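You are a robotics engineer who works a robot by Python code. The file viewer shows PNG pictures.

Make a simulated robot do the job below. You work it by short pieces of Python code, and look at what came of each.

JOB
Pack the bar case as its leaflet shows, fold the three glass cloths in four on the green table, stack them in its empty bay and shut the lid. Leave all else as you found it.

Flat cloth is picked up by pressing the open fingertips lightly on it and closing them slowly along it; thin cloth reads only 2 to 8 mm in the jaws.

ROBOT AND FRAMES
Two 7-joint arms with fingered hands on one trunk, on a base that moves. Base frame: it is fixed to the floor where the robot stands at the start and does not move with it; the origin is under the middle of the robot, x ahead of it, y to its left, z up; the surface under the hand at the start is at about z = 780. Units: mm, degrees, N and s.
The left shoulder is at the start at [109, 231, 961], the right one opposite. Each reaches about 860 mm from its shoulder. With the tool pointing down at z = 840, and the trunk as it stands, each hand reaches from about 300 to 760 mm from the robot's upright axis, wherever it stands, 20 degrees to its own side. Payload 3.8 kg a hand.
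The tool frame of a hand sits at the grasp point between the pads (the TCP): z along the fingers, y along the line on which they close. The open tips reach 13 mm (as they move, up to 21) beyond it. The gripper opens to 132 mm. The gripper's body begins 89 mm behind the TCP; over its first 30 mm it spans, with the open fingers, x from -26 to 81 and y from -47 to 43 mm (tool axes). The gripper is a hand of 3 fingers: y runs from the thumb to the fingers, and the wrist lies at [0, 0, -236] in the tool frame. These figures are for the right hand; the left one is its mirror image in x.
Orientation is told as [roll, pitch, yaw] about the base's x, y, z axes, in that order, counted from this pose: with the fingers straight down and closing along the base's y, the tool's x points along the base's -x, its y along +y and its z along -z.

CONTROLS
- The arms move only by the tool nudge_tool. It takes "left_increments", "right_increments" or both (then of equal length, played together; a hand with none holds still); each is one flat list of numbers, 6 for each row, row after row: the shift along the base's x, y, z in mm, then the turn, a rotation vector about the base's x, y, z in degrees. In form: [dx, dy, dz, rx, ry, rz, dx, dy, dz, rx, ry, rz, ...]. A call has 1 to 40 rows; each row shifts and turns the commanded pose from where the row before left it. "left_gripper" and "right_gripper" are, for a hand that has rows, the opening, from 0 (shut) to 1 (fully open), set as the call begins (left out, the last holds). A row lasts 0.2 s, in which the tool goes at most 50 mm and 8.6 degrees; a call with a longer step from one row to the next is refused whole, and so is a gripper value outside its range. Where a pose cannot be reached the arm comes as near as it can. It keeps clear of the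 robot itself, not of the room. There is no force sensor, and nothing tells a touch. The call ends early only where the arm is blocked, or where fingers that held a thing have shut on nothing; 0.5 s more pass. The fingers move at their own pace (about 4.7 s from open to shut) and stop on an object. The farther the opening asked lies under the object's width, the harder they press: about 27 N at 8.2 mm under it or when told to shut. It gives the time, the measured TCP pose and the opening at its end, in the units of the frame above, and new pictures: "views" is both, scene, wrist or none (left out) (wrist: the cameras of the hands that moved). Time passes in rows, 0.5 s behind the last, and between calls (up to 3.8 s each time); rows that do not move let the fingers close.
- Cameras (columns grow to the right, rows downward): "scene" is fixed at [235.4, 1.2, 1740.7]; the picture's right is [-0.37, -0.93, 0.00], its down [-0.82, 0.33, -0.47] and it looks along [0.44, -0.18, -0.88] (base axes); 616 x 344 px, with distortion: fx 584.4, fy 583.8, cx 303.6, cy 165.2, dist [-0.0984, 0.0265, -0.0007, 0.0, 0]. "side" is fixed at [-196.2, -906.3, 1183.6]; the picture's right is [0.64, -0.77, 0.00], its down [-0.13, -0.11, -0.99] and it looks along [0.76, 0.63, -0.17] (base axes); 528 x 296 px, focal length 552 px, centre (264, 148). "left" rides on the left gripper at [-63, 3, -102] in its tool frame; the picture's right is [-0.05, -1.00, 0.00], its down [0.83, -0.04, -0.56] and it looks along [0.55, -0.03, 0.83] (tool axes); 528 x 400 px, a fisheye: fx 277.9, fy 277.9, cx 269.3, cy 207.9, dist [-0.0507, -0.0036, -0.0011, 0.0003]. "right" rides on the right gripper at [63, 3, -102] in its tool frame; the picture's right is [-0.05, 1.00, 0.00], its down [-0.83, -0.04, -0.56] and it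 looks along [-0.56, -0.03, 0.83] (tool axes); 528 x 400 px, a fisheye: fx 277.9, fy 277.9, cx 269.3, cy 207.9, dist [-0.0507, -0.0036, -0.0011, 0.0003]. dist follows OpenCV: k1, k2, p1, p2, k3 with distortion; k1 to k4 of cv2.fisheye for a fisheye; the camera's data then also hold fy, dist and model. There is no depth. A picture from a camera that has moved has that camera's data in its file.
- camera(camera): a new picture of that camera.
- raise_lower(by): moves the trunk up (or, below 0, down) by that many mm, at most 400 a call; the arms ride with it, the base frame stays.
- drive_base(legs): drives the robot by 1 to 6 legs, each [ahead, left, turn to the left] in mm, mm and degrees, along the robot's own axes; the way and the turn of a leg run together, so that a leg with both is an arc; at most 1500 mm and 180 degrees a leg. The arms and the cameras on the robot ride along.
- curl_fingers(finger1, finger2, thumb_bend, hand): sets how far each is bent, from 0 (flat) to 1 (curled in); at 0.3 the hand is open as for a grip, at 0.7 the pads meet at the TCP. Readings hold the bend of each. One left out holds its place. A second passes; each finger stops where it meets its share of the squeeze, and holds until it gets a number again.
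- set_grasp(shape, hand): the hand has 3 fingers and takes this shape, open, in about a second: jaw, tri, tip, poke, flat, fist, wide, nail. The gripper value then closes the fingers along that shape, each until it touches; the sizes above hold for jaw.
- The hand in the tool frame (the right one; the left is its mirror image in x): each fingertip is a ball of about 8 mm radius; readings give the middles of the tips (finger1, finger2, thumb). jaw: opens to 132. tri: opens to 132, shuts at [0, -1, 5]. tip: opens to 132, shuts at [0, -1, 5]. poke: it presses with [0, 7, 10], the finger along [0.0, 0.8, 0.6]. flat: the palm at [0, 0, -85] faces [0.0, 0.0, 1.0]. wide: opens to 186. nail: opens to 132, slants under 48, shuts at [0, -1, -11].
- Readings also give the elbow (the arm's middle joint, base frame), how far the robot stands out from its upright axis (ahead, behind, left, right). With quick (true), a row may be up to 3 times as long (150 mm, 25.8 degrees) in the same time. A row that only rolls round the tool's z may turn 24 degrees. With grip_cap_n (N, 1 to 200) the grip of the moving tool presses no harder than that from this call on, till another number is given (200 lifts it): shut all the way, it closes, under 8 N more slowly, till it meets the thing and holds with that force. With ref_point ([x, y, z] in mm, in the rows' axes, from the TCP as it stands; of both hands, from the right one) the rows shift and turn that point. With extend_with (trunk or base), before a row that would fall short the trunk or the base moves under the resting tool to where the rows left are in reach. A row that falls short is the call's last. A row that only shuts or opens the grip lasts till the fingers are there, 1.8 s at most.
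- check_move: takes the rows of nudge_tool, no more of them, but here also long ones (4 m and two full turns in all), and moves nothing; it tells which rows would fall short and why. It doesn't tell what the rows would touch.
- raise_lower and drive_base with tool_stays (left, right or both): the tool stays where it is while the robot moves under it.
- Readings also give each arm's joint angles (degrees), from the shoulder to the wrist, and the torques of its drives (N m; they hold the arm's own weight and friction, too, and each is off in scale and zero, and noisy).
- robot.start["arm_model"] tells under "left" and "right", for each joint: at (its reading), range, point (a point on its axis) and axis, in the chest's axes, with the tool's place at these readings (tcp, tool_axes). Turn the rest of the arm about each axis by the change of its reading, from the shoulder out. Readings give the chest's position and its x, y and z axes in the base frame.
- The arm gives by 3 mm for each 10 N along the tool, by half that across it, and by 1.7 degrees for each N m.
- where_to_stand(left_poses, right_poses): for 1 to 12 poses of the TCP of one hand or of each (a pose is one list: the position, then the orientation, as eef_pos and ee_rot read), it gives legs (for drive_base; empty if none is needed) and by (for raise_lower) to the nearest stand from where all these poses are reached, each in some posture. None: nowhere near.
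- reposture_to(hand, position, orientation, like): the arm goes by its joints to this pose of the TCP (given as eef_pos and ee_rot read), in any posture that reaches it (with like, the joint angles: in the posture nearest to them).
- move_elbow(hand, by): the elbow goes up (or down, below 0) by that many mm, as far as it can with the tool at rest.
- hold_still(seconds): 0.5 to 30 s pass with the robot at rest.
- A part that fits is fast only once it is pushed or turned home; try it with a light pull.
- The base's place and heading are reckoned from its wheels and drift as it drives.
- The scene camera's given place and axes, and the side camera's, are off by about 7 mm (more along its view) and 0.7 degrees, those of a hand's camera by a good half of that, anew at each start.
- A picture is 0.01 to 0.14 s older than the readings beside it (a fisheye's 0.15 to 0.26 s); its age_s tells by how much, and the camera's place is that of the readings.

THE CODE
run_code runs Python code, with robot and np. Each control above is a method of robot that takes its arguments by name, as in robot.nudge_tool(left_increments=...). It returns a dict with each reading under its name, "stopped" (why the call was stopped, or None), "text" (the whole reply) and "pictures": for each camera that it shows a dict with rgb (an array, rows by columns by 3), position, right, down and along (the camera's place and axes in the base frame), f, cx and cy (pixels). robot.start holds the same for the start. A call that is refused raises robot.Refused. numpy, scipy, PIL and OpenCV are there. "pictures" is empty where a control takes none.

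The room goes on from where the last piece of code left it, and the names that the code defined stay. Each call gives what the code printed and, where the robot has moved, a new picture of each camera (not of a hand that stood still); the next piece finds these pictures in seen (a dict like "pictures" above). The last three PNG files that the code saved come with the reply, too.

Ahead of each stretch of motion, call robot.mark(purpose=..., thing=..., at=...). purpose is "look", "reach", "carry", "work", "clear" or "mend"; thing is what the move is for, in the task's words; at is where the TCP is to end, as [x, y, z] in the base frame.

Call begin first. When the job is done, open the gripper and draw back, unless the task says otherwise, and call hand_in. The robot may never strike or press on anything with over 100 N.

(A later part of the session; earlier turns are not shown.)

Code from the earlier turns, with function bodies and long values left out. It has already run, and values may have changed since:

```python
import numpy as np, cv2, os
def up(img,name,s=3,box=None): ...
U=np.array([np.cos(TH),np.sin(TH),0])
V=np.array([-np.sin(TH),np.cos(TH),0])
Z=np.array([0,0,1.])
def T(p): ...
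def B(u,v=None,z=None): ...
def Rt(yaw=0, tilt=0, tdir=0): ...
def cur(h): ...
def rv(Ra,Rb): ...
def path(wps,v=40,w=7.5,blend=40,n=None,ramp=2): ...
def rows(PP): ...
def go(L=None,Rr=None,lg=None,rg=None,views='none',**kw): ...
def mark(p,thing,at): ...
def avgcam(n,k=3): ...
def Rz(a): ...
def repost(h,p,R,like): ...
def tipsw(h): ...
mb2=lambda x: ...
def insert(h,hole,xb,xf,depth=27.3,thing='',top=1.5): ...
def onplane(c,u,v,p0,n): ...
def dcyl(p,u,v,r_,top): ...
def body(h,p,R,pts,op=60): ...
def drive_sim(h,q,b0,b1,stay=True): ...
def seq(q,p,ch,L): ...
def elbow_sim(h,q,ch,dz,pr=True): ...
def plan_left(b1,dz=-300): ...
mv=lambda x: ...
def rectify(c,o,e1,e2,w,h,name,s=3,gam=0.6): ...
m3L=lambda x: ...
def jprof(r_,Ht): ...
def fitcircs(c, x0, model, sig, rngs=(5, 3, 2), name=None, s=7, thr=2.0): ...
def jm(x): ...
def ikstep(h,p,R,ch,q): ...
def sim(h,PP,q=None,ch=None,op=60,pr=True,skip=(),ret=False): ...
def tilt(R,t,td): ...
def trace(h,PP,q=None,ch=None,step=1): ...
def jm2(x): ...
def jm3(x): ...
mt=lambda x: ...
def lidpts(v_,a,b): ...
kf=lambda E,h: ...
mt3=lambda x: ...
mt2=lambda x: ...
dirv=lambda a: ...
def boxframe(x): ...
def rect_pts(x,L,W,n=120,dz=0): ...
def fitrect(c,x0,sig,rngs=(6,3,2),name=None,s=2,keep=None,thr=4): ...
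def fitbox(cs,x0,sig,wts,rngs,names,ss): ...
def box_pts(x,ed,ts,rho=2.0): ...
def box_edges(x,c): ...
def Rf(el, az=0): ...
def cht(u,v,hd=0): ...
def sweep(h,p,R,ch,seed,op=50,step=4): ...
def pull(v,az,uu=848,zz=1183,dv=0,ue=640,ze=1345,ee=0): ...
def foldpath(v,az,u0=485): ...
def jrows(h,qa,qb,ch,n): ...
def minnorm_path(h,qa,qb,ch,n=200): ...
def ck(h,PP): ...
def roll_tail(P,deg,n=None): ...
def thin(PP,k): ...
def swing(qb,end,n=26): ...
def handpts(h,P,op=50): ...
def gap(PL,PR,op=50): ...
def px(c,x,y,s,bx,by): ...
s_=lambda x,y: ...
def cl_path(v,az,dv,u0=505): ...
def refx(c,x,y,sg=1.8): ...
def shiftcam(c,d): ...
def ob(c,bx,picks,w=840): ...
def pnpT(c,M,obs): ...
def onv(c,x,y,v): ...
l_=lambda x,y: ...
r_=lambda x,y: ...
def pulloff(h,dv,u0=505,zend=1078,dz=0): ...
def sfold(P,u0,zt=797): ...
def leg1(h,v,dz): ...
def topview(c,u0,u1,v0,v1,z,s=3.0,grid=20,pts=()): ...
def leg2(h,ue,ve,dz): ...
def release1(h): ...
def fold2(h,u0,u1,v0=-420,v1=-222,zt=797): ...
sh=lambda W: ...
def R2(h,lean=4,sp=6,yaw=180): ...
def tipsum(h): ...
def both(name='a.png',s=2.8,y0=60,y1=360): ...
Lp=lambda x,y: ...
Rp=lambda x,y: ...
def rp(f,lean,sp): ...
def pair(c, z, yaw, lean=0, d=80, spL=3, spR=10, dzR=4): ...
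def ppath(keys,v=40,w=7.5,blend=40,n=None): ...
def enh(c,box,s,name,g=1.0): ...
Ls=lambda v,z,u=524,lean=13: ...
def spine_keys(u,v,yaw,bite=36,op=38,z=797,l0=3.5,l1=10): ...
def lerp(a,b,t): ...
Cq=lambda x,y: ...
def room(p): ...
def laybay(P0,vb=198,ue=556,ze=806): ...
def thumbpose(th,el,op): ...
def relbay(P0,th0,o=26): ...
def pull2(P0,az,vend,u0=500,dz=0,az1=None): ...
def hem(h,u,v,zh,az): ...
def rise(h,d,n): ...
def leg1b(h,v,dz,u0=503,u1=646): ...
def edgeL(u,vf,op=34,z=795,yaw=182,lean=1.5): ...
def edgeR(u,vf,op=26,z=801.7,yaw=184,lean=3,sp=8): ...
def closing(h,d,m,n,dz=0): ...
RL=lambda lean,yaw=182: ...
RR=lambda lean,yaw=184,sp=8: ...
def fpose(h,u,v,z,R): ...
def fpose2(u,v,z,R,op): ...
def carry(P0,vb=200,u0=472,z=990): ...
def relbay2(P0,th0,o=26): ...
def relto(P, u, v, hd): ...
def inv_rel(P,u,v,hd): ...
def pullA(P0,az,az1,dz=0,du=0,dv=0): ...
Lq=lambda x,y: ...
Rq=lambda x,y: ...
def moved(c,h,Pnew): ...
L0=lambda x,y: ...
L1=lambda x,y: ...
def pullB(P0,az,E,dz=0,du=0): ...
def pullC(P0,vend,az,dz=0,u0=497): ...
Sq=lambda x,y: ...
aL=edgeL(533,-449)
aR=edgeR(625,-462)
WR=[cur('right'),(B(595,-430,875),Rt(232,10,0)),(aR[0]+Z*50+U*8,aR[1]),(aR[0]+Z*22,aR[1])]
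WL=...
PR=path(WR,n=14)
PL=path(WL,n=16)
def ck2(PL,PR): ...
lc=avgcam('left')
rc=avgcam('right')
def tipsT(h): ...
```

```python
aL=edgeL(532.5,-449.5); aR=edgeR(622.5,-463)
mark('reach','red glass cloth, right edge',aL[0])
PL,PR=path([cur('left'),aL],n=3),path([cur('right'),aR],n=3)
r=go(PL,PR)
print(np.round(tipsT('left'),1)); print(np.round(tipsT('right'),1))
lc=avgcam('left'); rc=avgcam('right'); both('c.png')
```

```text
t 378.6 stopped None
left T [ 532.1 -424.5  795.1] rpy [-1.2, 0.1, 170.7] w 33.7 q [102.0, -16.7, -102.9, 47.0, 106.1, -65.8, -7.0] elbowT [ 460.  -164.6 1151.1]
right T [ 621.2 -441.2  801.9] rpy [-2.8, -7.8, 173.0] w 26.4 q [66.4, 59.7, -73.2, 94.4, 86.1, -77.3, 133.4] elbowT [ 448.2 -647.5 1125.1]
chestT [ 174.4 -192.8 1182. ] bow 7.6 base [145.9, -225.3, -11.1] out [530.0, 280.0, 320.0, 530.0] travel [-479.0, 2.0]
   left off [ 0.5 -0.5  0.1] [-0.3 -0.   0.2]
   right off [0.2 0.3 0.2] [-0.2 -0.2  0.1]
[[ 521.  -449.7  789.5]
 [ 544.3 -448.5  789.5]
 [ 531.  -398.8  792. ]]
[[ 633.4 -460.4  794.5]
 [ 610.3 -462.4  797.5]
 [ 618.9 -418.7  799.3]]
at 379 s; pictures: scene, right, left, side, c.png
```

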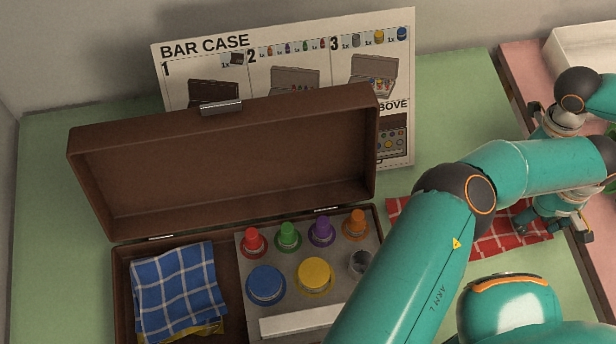

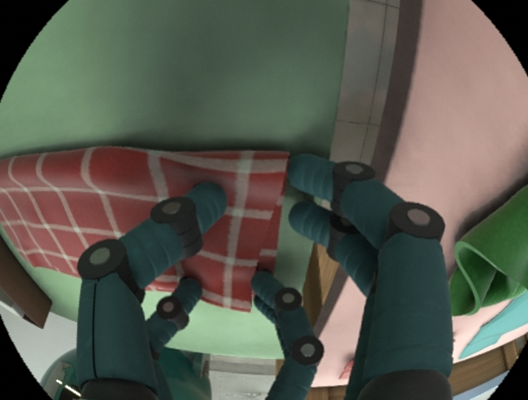

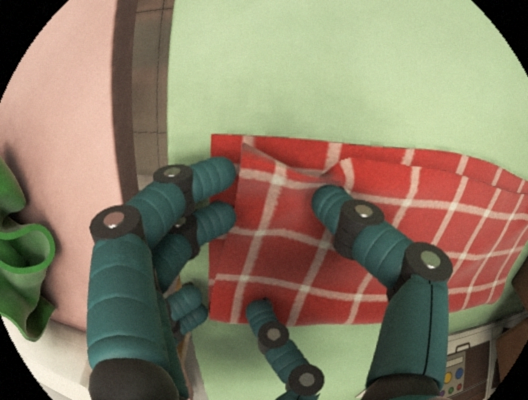

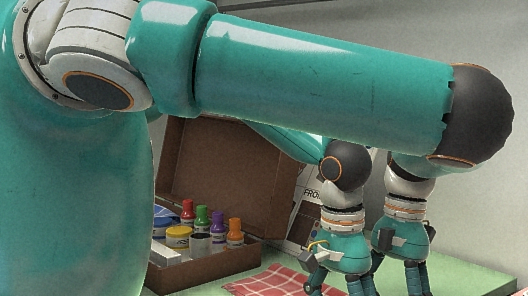

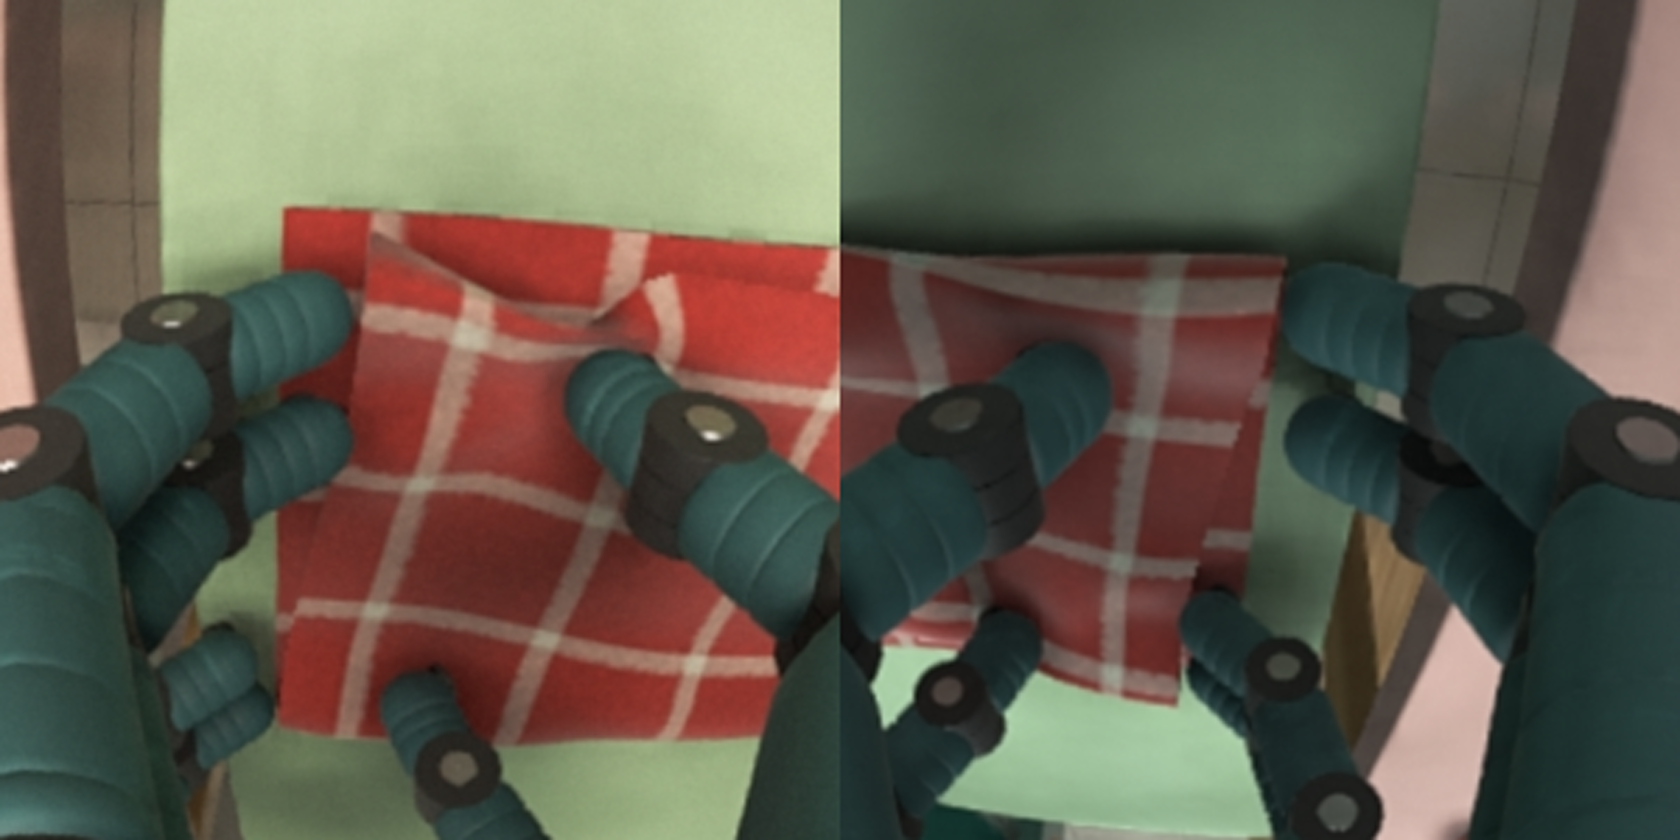

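```python
mark('work','pinch the red glass cloth',cur('left')[0]+V*17)
r=go(closing('left',Rz(2)@V*17,6,9,-0.6),closing('right',Rz(4)@V*12.5,4.5,9,-0.3),lg=0,rg=0,grip_cap_n=22)
print(tipsum('left')); print(tipsum('right'))
lc=avgcam('left'); rc=avgcam('right'); both('c.png')
```

```text
t 380.9 stopped None
left T [ 533.6 -406.6  797.1] rpy [-1.3, 0.4, 170.8] w 0.0 q [102.8, -12.5, -103.3, 54.3, 104.8, -64.3, -3.8] elbowT [ 475.  -148.4 1162. ]
right T [ 619.1 -427.7  802.4] rpy [-2.9, -7.8, 173.1] w 0.0 q [66.8, 58.4, -73.3, 94.8, 85.8, -77.7, 135.1] elbowT [ 452.1 -642.  1122.1]
chestT [ 174.  -192.6 1181.9] bow 7.5 base [145.8, -225.3, -11.1] out [530.0, 280.0, 320.0, 520.0] travel [-479.0, 2.0]
   left off [2.  1.  2.6] [ 0.1 -0.3  0.1]
   right off [-1.3  1.1  0.8] [ 0.1 -0.   0.1]
([[-11.8, 6.3, 6.7], [11.8, 5.7, 5.9], [0.0, -8.2, 3.9]], [11.8, 0.7, 5.4, -0.8, 0.7, 0.2, -0.2])
([[11.4, 3.6, 6.5], [-12.3, 3.0, 5.0], [0.4, -4.8, 4.7]], [16.5, 6.8, 5.5, -0.3, -0.6, 0.2, -0.0])
at 381 s; pictures: scene, right, left, side, c.png
```

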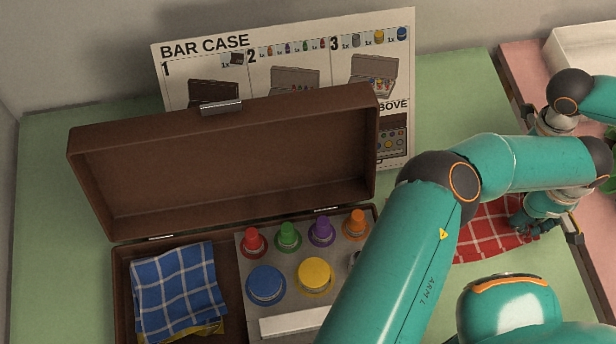

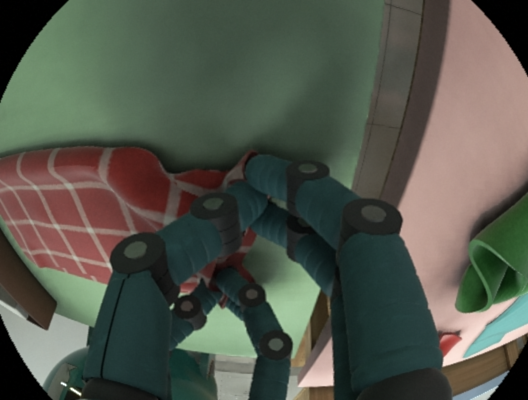

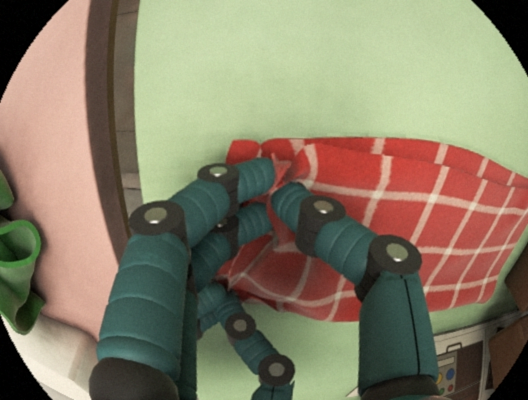

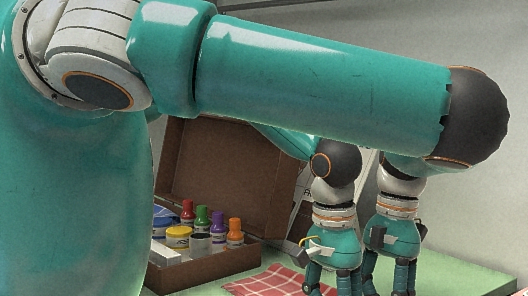

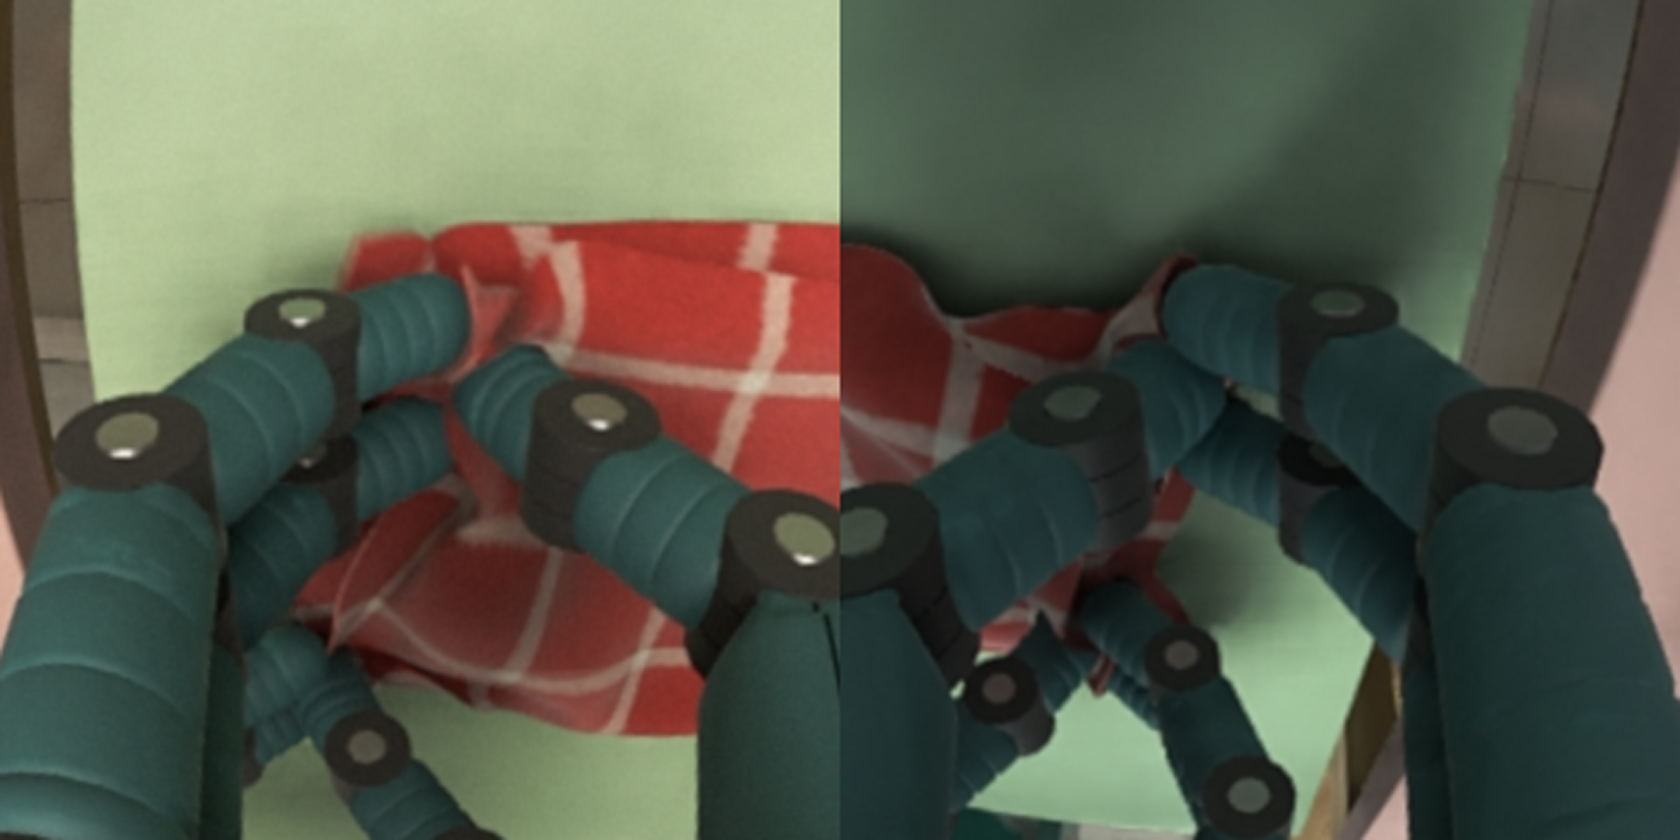

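```python
mark('work','fold the red glass cloth a second time',B(516,-256,824))
PL=path([cur('left'),(B(532,-402,820),RL(2)),(B(529,-392,839),RL(3))],n=5)
PR=path([cur('right'),(B(619,-422,827),RR(3.5)),(B(618,-409,847),RR(4))],n=5)
print(gap(PL,PR,0))
r=go(PL,PR)
print(tipsum('left')); print(tipsum('right'))
lc=avgcam('left'); rc=avgcam('right'); both('c.png'); sd=avgcam('side'); up(sd['rgb'],'d.png',5,(200,200,460,296))
```

```text
[21 21 21 21 20 20]
t 382.4 stopped None
left T [ 529.9 -392.7  837.1] rpy [-2.8, 0.1, 170.3] w 0.0 q [108.4, -7.6, -101.6, 62.7, 107.4, -66.2, -1.2] elbowT [ 486.9 -135.7 1198. ]
right T [ 616.9 -410.3  844.9] rpy [-4.0, -8.1, 172.8] w 0.0 q [69.9, 59.6, -70.7, 98.5, 89.2, -81.4, 138.4] elbowT [ 456.3 -642.8 1140.1]
chestT [ 174.4 -193.1 1181.9] bow 7.6 base [145.9, -225.3, -11.1] out [530.0, 280.0, 320.0, 520.0] travel [-479.0, 2.0]
   left off [ 0.9 -0.7 -1.9] [-0.2 -0.1 -0.2]
   right off [-1.1 -1.3 -2.1] [-0.   0.1 -0.3]
([[-11.8, 6.3, 6.7], [12.0, 6.1, 5.0], [-0.1, -7.0, 4.3]], [13.6, 3.0, 6.5, -0.4, 1.0, -0.6, -0.2])
([[11.4, 2.7, 6.2], [-12.3, 3.0, 5.0], [0.4, -4.8, 4.7]], [19.4, 7.4, 7.0, -1.2, -1.1, 0.2, 0.0])
at 382 s; pictures: scene, right, left, side, c.png, d.png
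```

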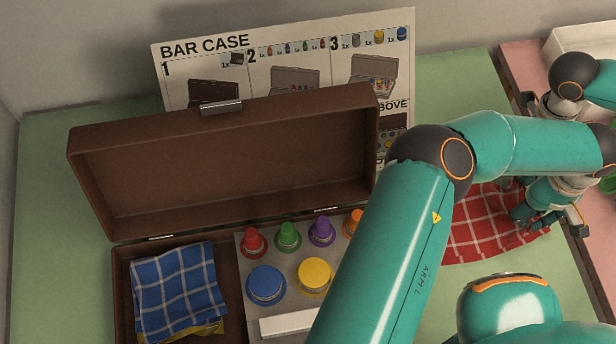

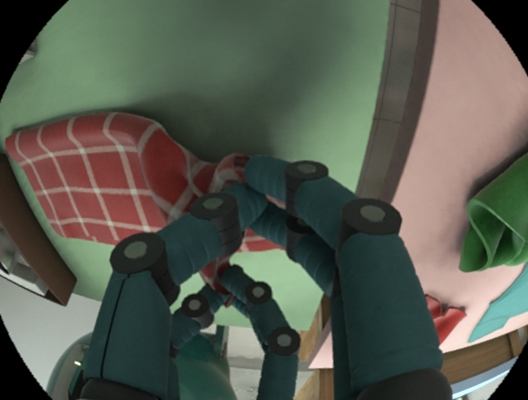

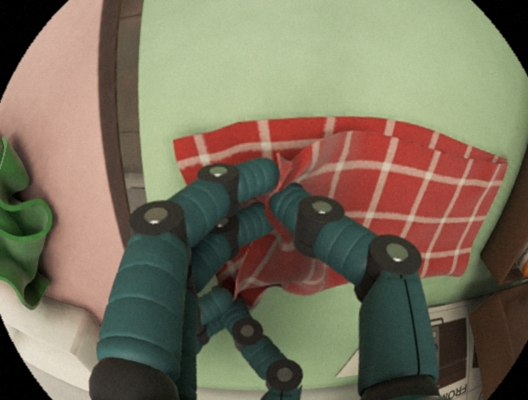

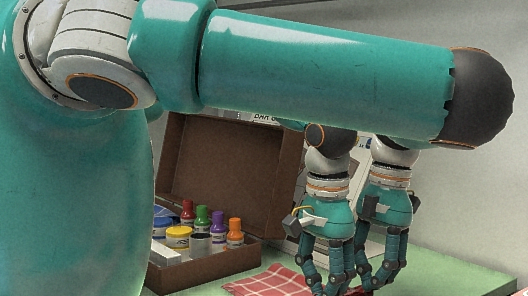

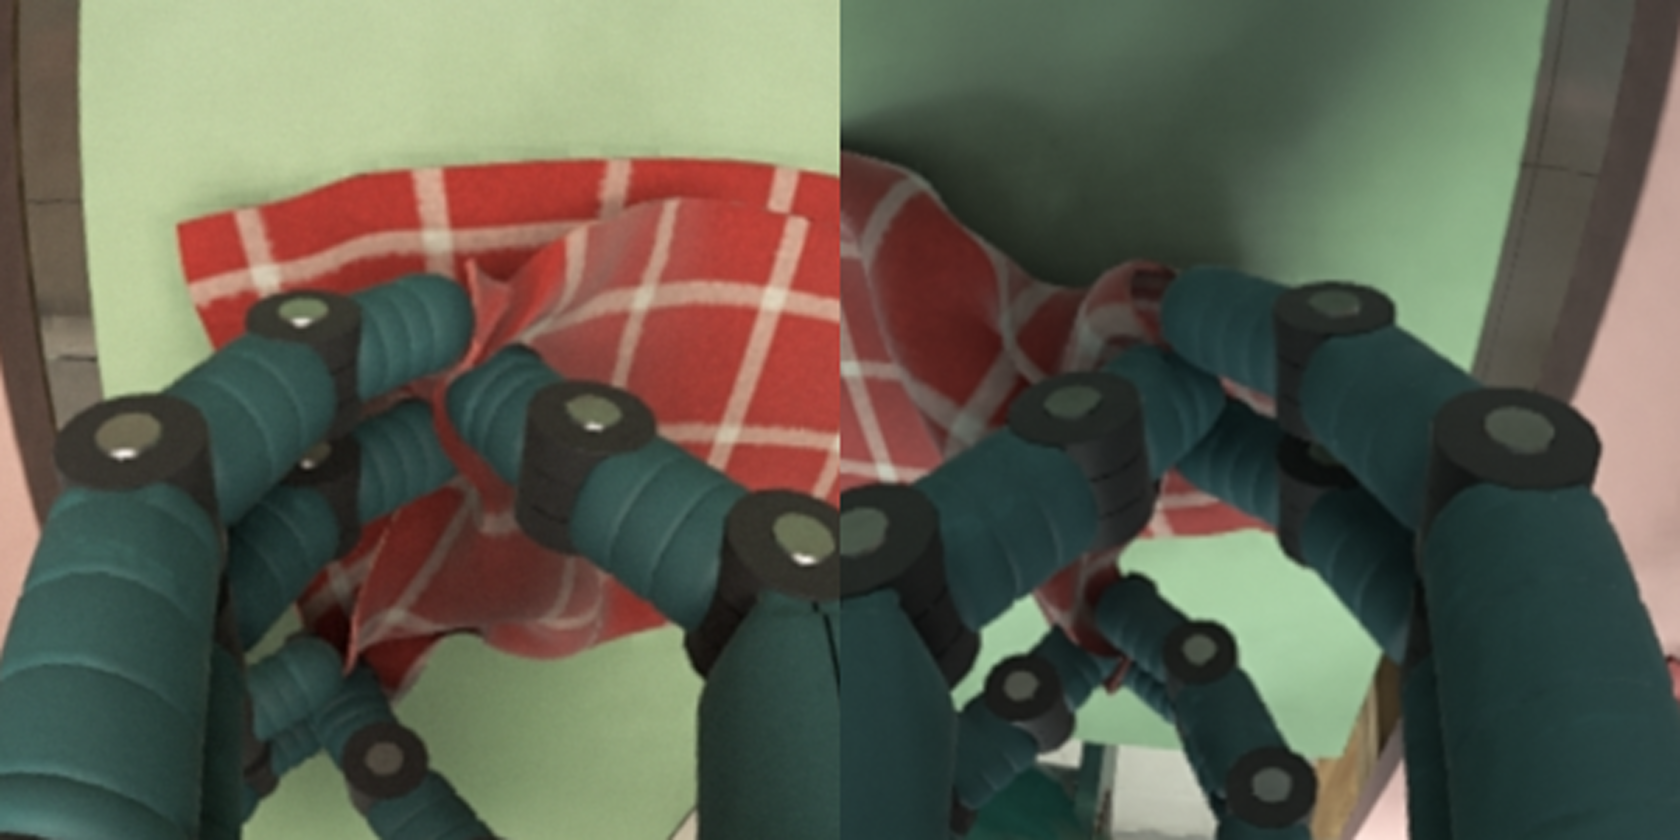

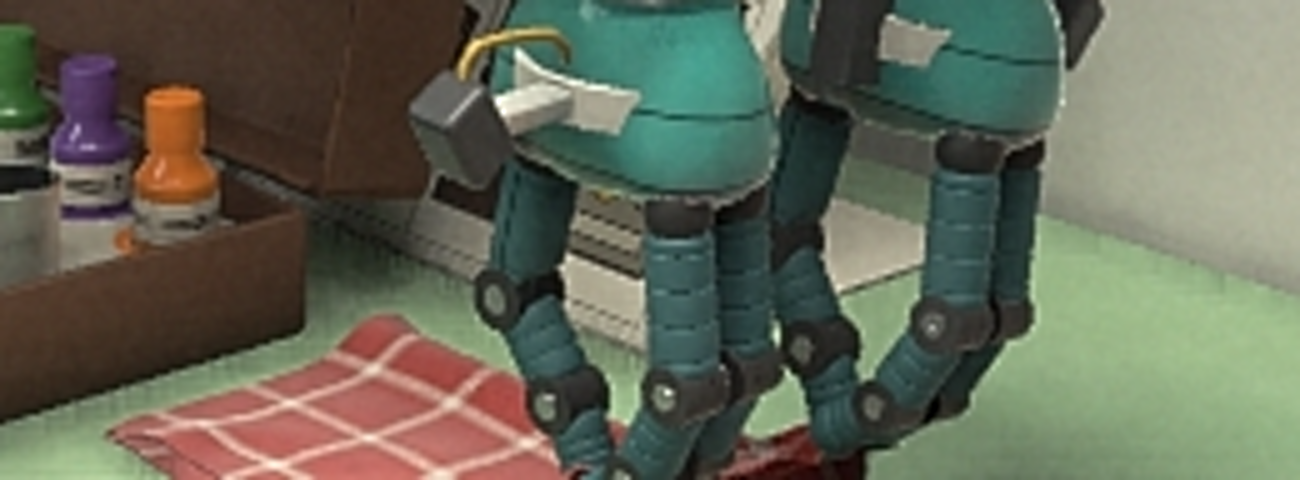

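```python
sc=avgcam('scene')
topview(lc,470,660,-490,-300,784,s=5,pts=[t[:2] for t in tipsT('left')]).save('a.png')
up(sc['rgb'],'b.png',7,(430,160,600,280))
up(rc['rgb'],'c.png',5,(100,110,340,330))
```

```text
at 382 s; pictures: a.png, b.png, c.png
```

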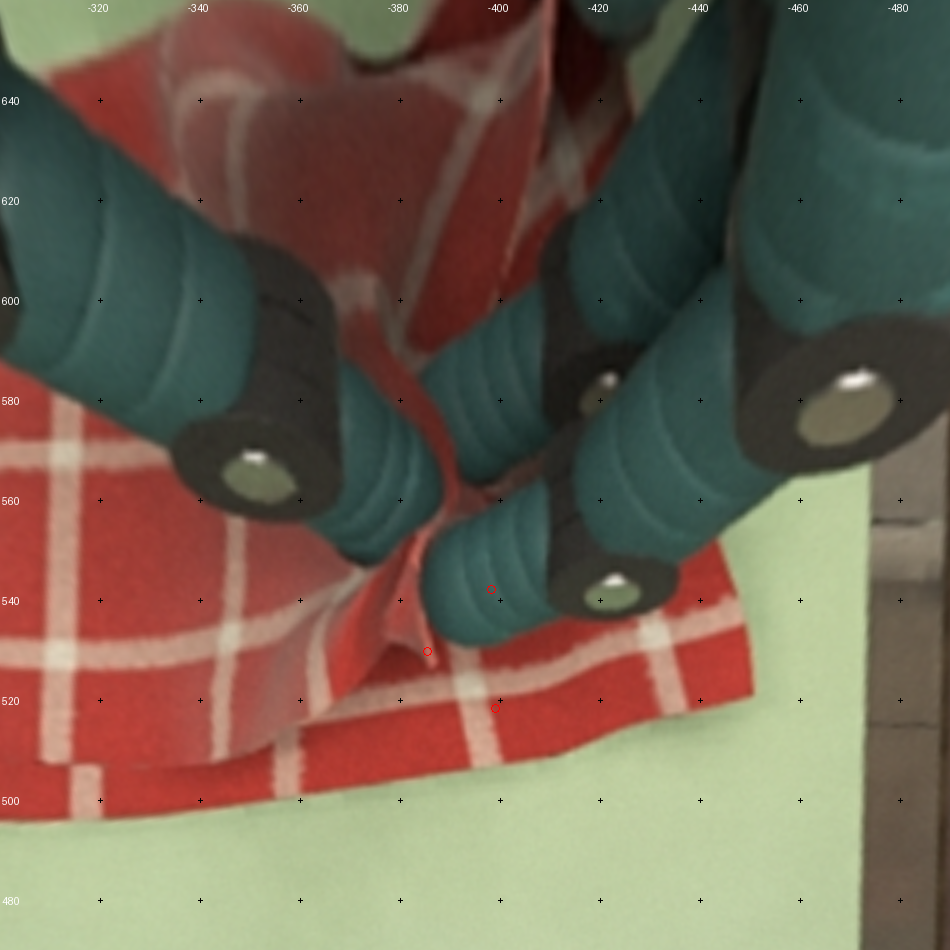

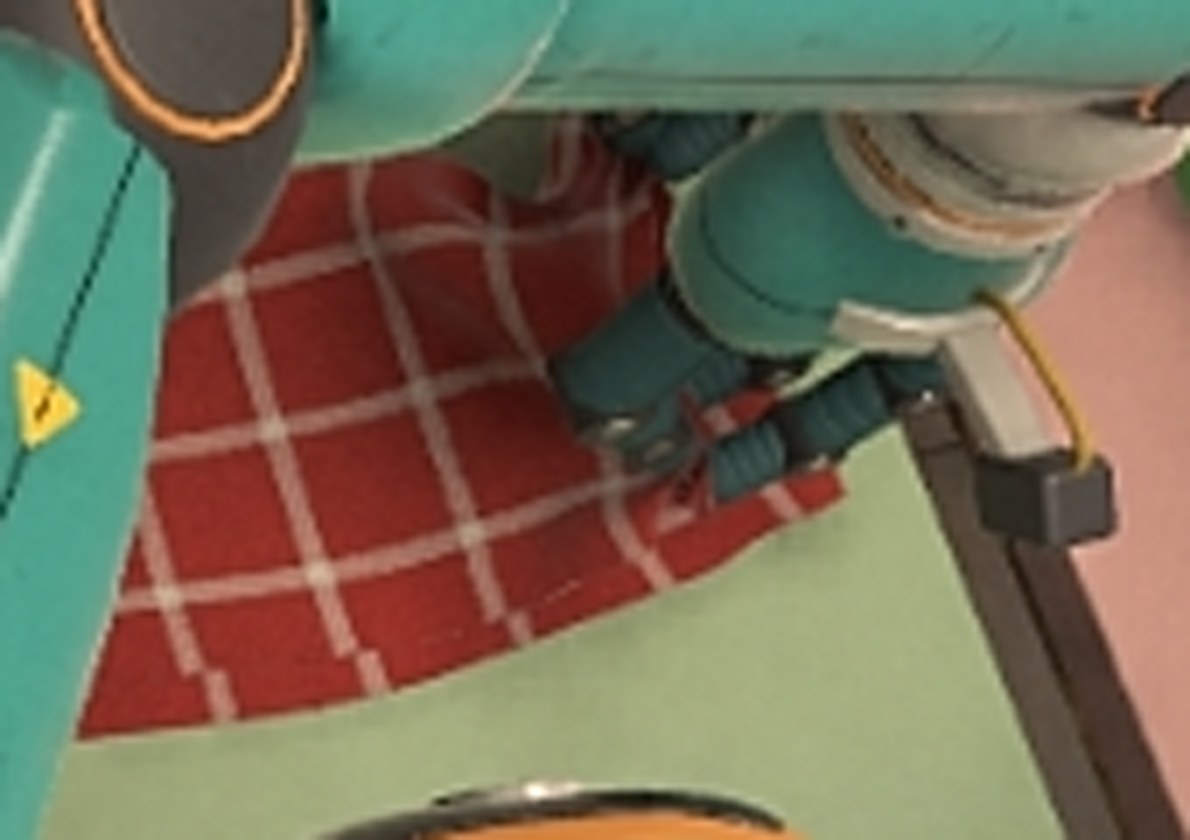

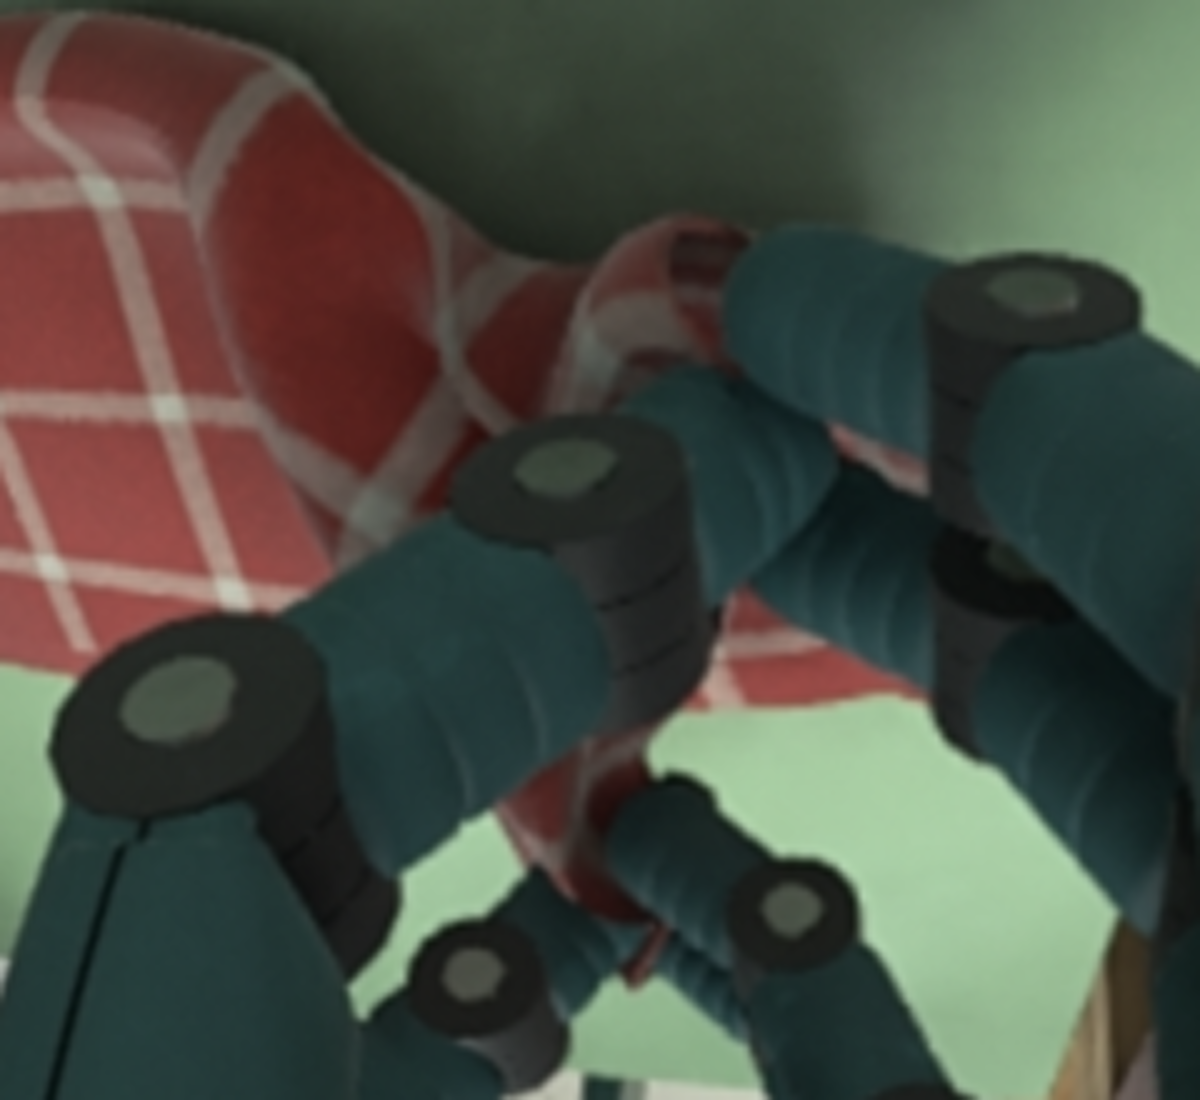

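```python
lc=avgcam('left',5); a=(255*(lc['rgb']/255.)**0.65).astype(np.uint8); up(a,'a.png',9,(185,235,315,345))
rc=avgcam('right',5); a=(255*(rc['rgb']/255.)**0.6).astype(np.uint8); up(a,'b.png',9,(190,135,320,255))
```

```text
at 382 s; pictures: a.png, b.png
```

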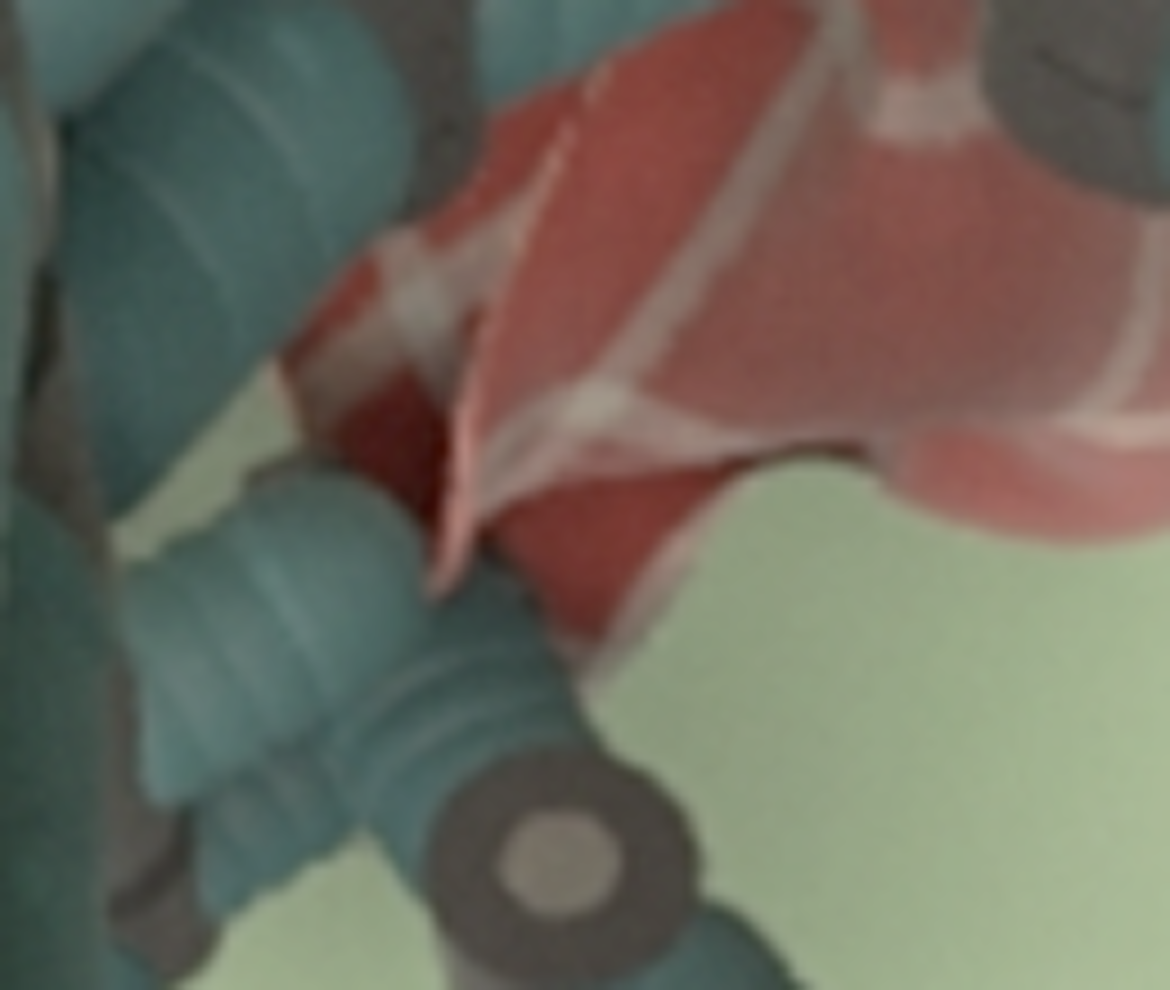

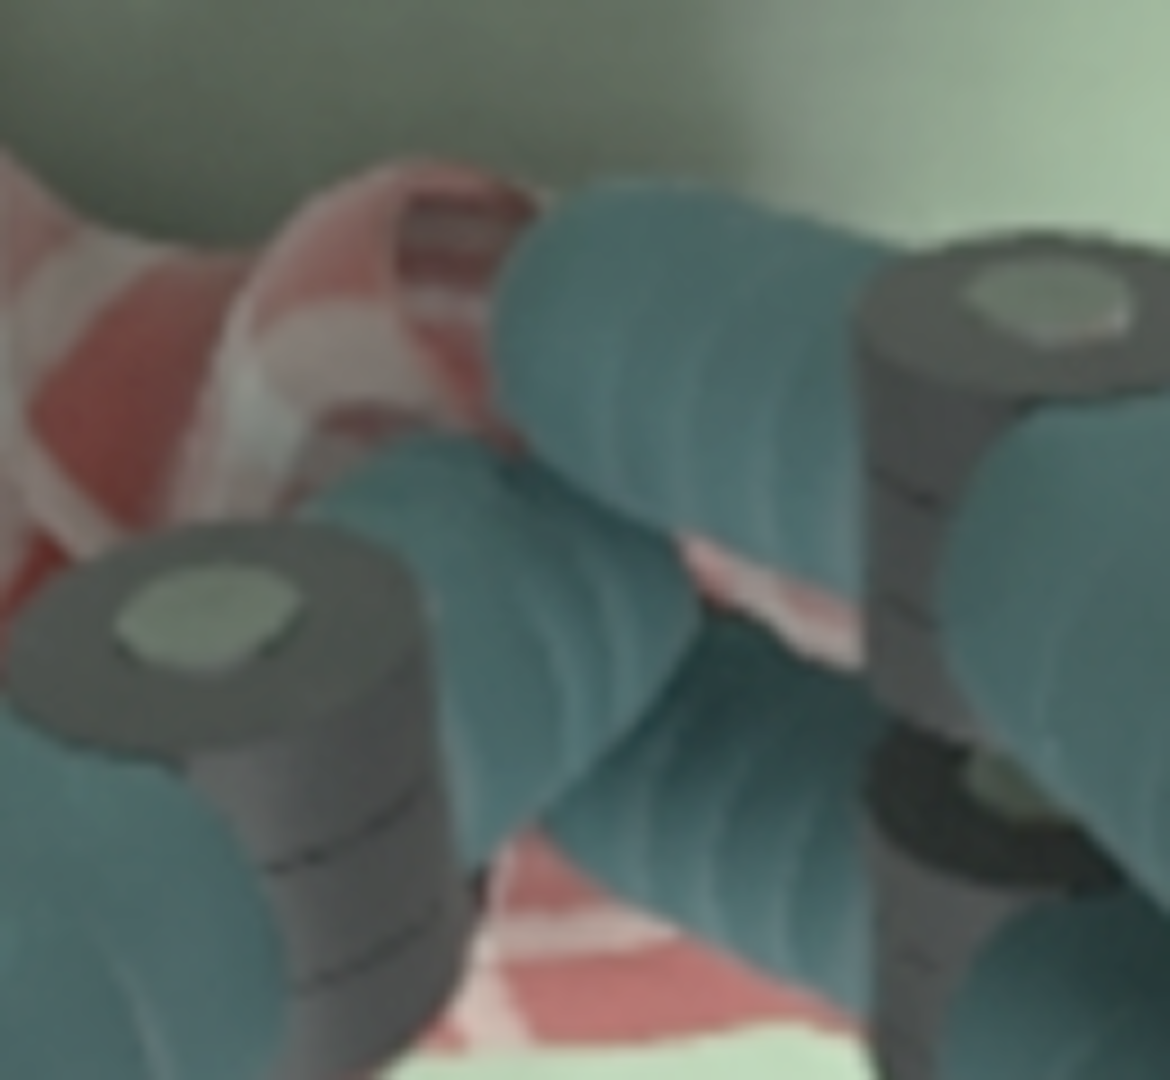

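```python
mark('mend','red glass cloth: lay the edge back to pinch both layers',B(535,-423,802))
PL=path([cur('left'),(B(532,-412,822),RL(1)),(B(535,-423,802),RL(-1))],n=6)
PR=path([cur('right'),(B(620,-430,828),RR(3.5)),(B(622,-442,805),RR(3))],n=6)
print(gap(PL,PR,20)); print(ck2(PL,PR)[:60])
r=go(PL,PR)
P=cur('left'); r=go([P]+[(B(535,-424,802),RL(-1))]*5,lg=0.29)
print(np.round(tipsT('left'),1)); print(tipsum('right'))
lc=avgcam('left'); rc=avgcam('right'); both('c.png')
topview(lc,470,660,-490,-330,784,s=5,pts=[t[:2] for t in tipsT('left')]).save('a.png')
```

```text
[19 20 21 21 22 23 23]
every row is in reach
left fingertips at the last pose, as n
t 384.1 stopped None
left T [ 535.2 -423.1  801.9] rpy [0.6, -0.3, 170.4] w 0.0 q [102.5, -14.0, -102.0, 50.7, 105.7, -64.1, -6.4] elbowT [ 469.4 -154.6 1157.9]
right T [ 623.  -441.2  805.9] rpy [-3.1, -8.0, 172.8] w 0.0 q [67.0, 59.9, -73.3, 94.0, 87.2, -77.5, 133.0] elbowT [ 449.1 -647.6 1128.1]
chestT [ 174.4 -193.1 1181.9] bow 7.6 base [145.8, -225.3, -11.1] out [540.0, 280.0, 320.0, 530.0] travel [-479.0, 2.0]
   left off [ 0.2 -0.1 -0.1] [ 0.4  0.2 -0.1]
   right off [1.  0.8 0.9] [ 0.1  0.  -0.1]
t 385.2 stopped None
left T [ 531.6 -423.7  801.7] rpy [1.1, -0.2, 170.9] w 39.9 q [102.8, -13.5, -102.1, 52.5, 105.3, -63.2, -4.6] elbowT [ 472. -153. 1160.]
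chestT [ 174.3 -193.2 1181.9] bow 7.6 base [145.8, -225.3, -11.1] out [540.0, 280.0, 320.0, 530.0] travel [-479.0, 2.0]
   left off [-3.4  0.3 -0.3] [-0.1  0.2  0.4]
[[ 521.1 -451.   797.6]
 [ 545.1 -450.7  797.2]
 [ 531.1 -396.2  797.4]]
([[11.4, 2.7, 6.2], [-12.3, 3.0, 5.0], [0.2, -3.4, 4.9]], [17.3, 7.6, 5.9, 1.5, 0.2, 0.0, 0.0])
at 385 s; pictures: scene, right, left, side, c.png, a.png
```

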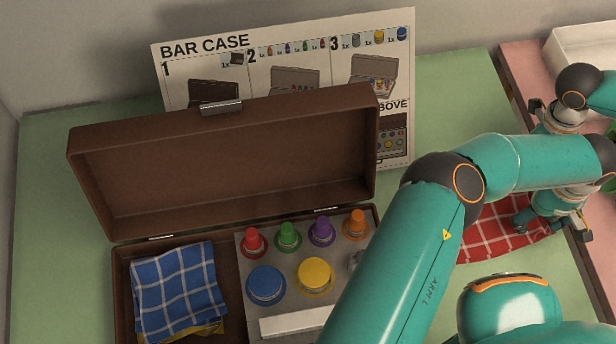

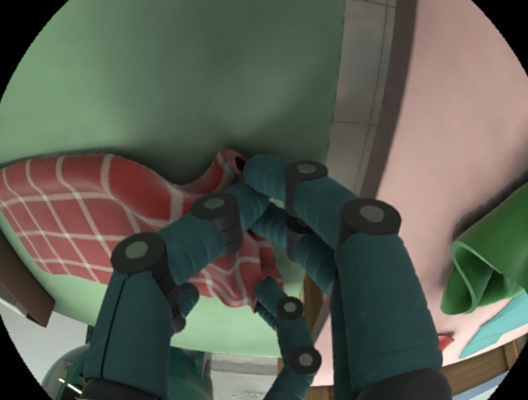

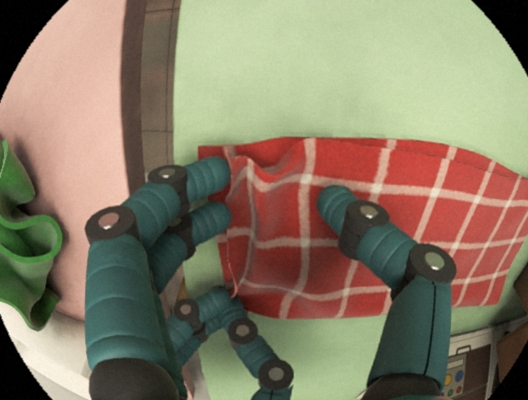

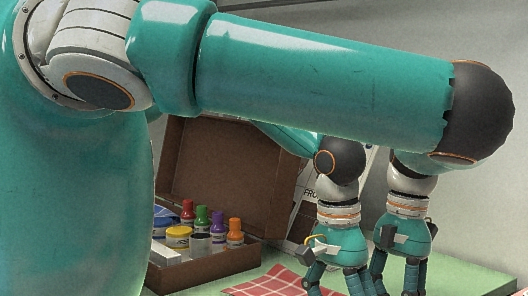

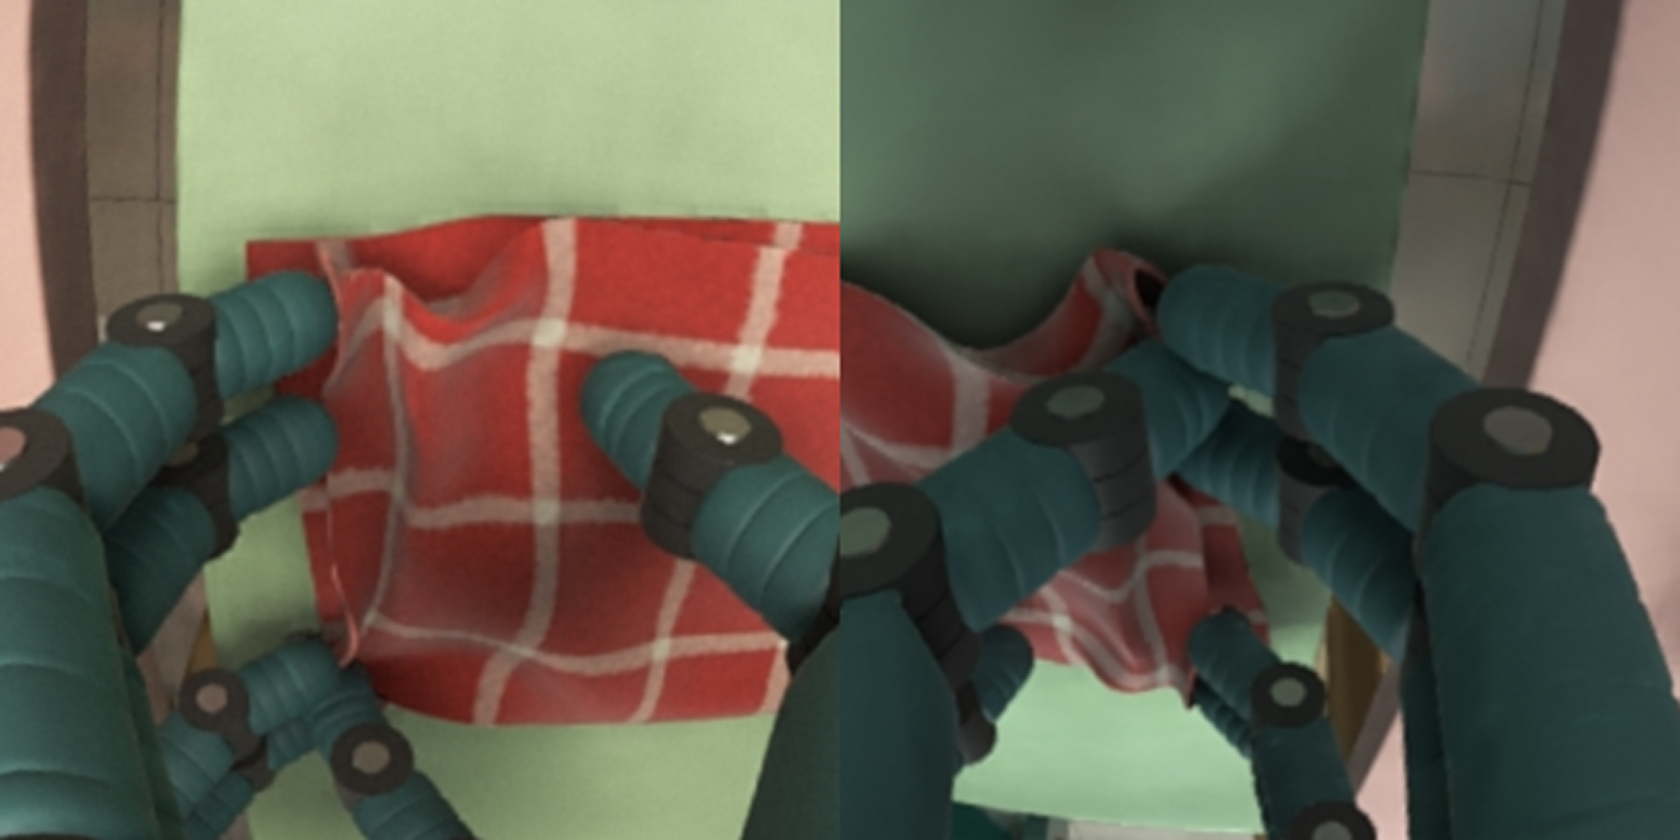

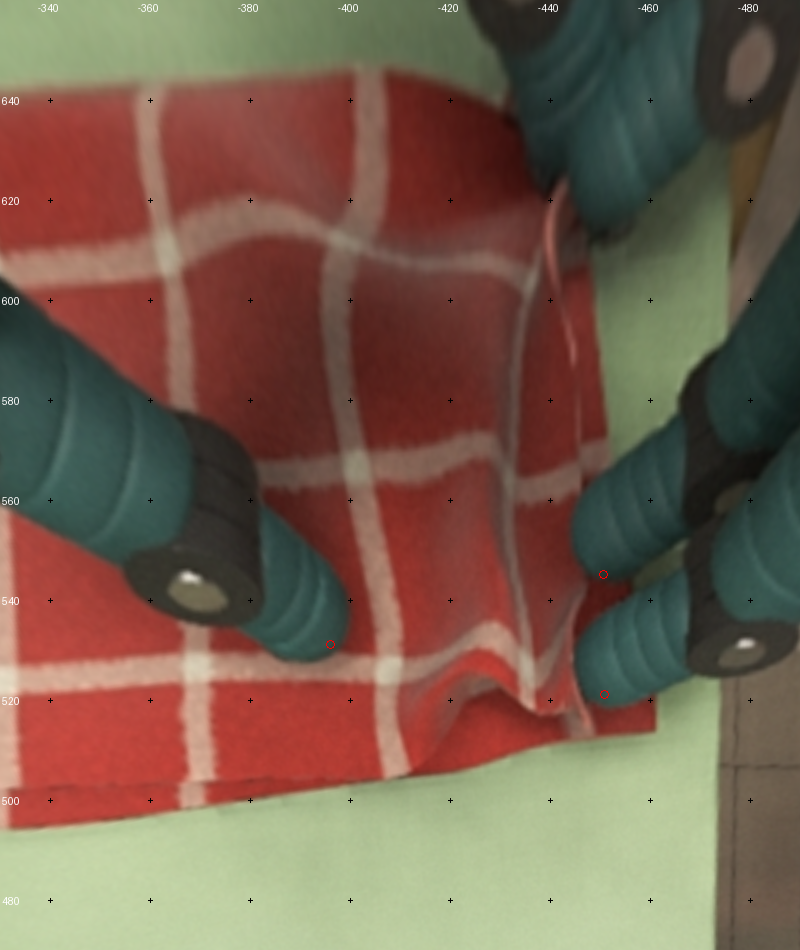

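```python
yw=185; e=Rz(yw-180)@V
a=edgeL(537,-453.5,op=39.9,z=793.6,yaw=yw,lean=0)
print(T(a[0]),gap([a],[cur('right')],34))
mark('mend','red glass cloth: pinch both layers',a[0]+e*20)
r=go(path([cur('left'),a],n=3))
print(np.round(tipsT('left'),1)); print(tipsum('left'))
lc=avgcam('left'); rc=avgcam('right'); both('c.png')
```

```text
[ 534.5 -425.2  793.6] [23]
t 386.2 stopped None
left T [ 534.6 -425.3  794.6] rpy [0.1, 0.0, 173.4] w 39.6 q [101.6, -15.7, -102.5, 48.1, 105.5, -64.5, -4.1] elbowT [ 464.1 -160.9 1151.1]
chestT [ 174.3 -193.1 1181.9] bow 7.6 base [145.8, -225.3, -11.1] out [540.0, 280.0, 320.0, 530.0] travel [-479.0, 2.0]
   left off [ 0.1 -0.1  1. ] [-0.1  0.  -0.1]
[[ 525.2 -452.9  789.9]
 [ 549.2 -451.5  789.6]
 [ 532.9 -397.7  790.8]]
([[-11.7, 26.7, 4.7], [12.3, 27.4, 5.0], [0.6, -27.6, 3.8]], [13.7, 3.5, 5.3, -1.7, 0.0, 0.0, -0.2])
at 386 s; pictures: scene, left, side, c.png
```

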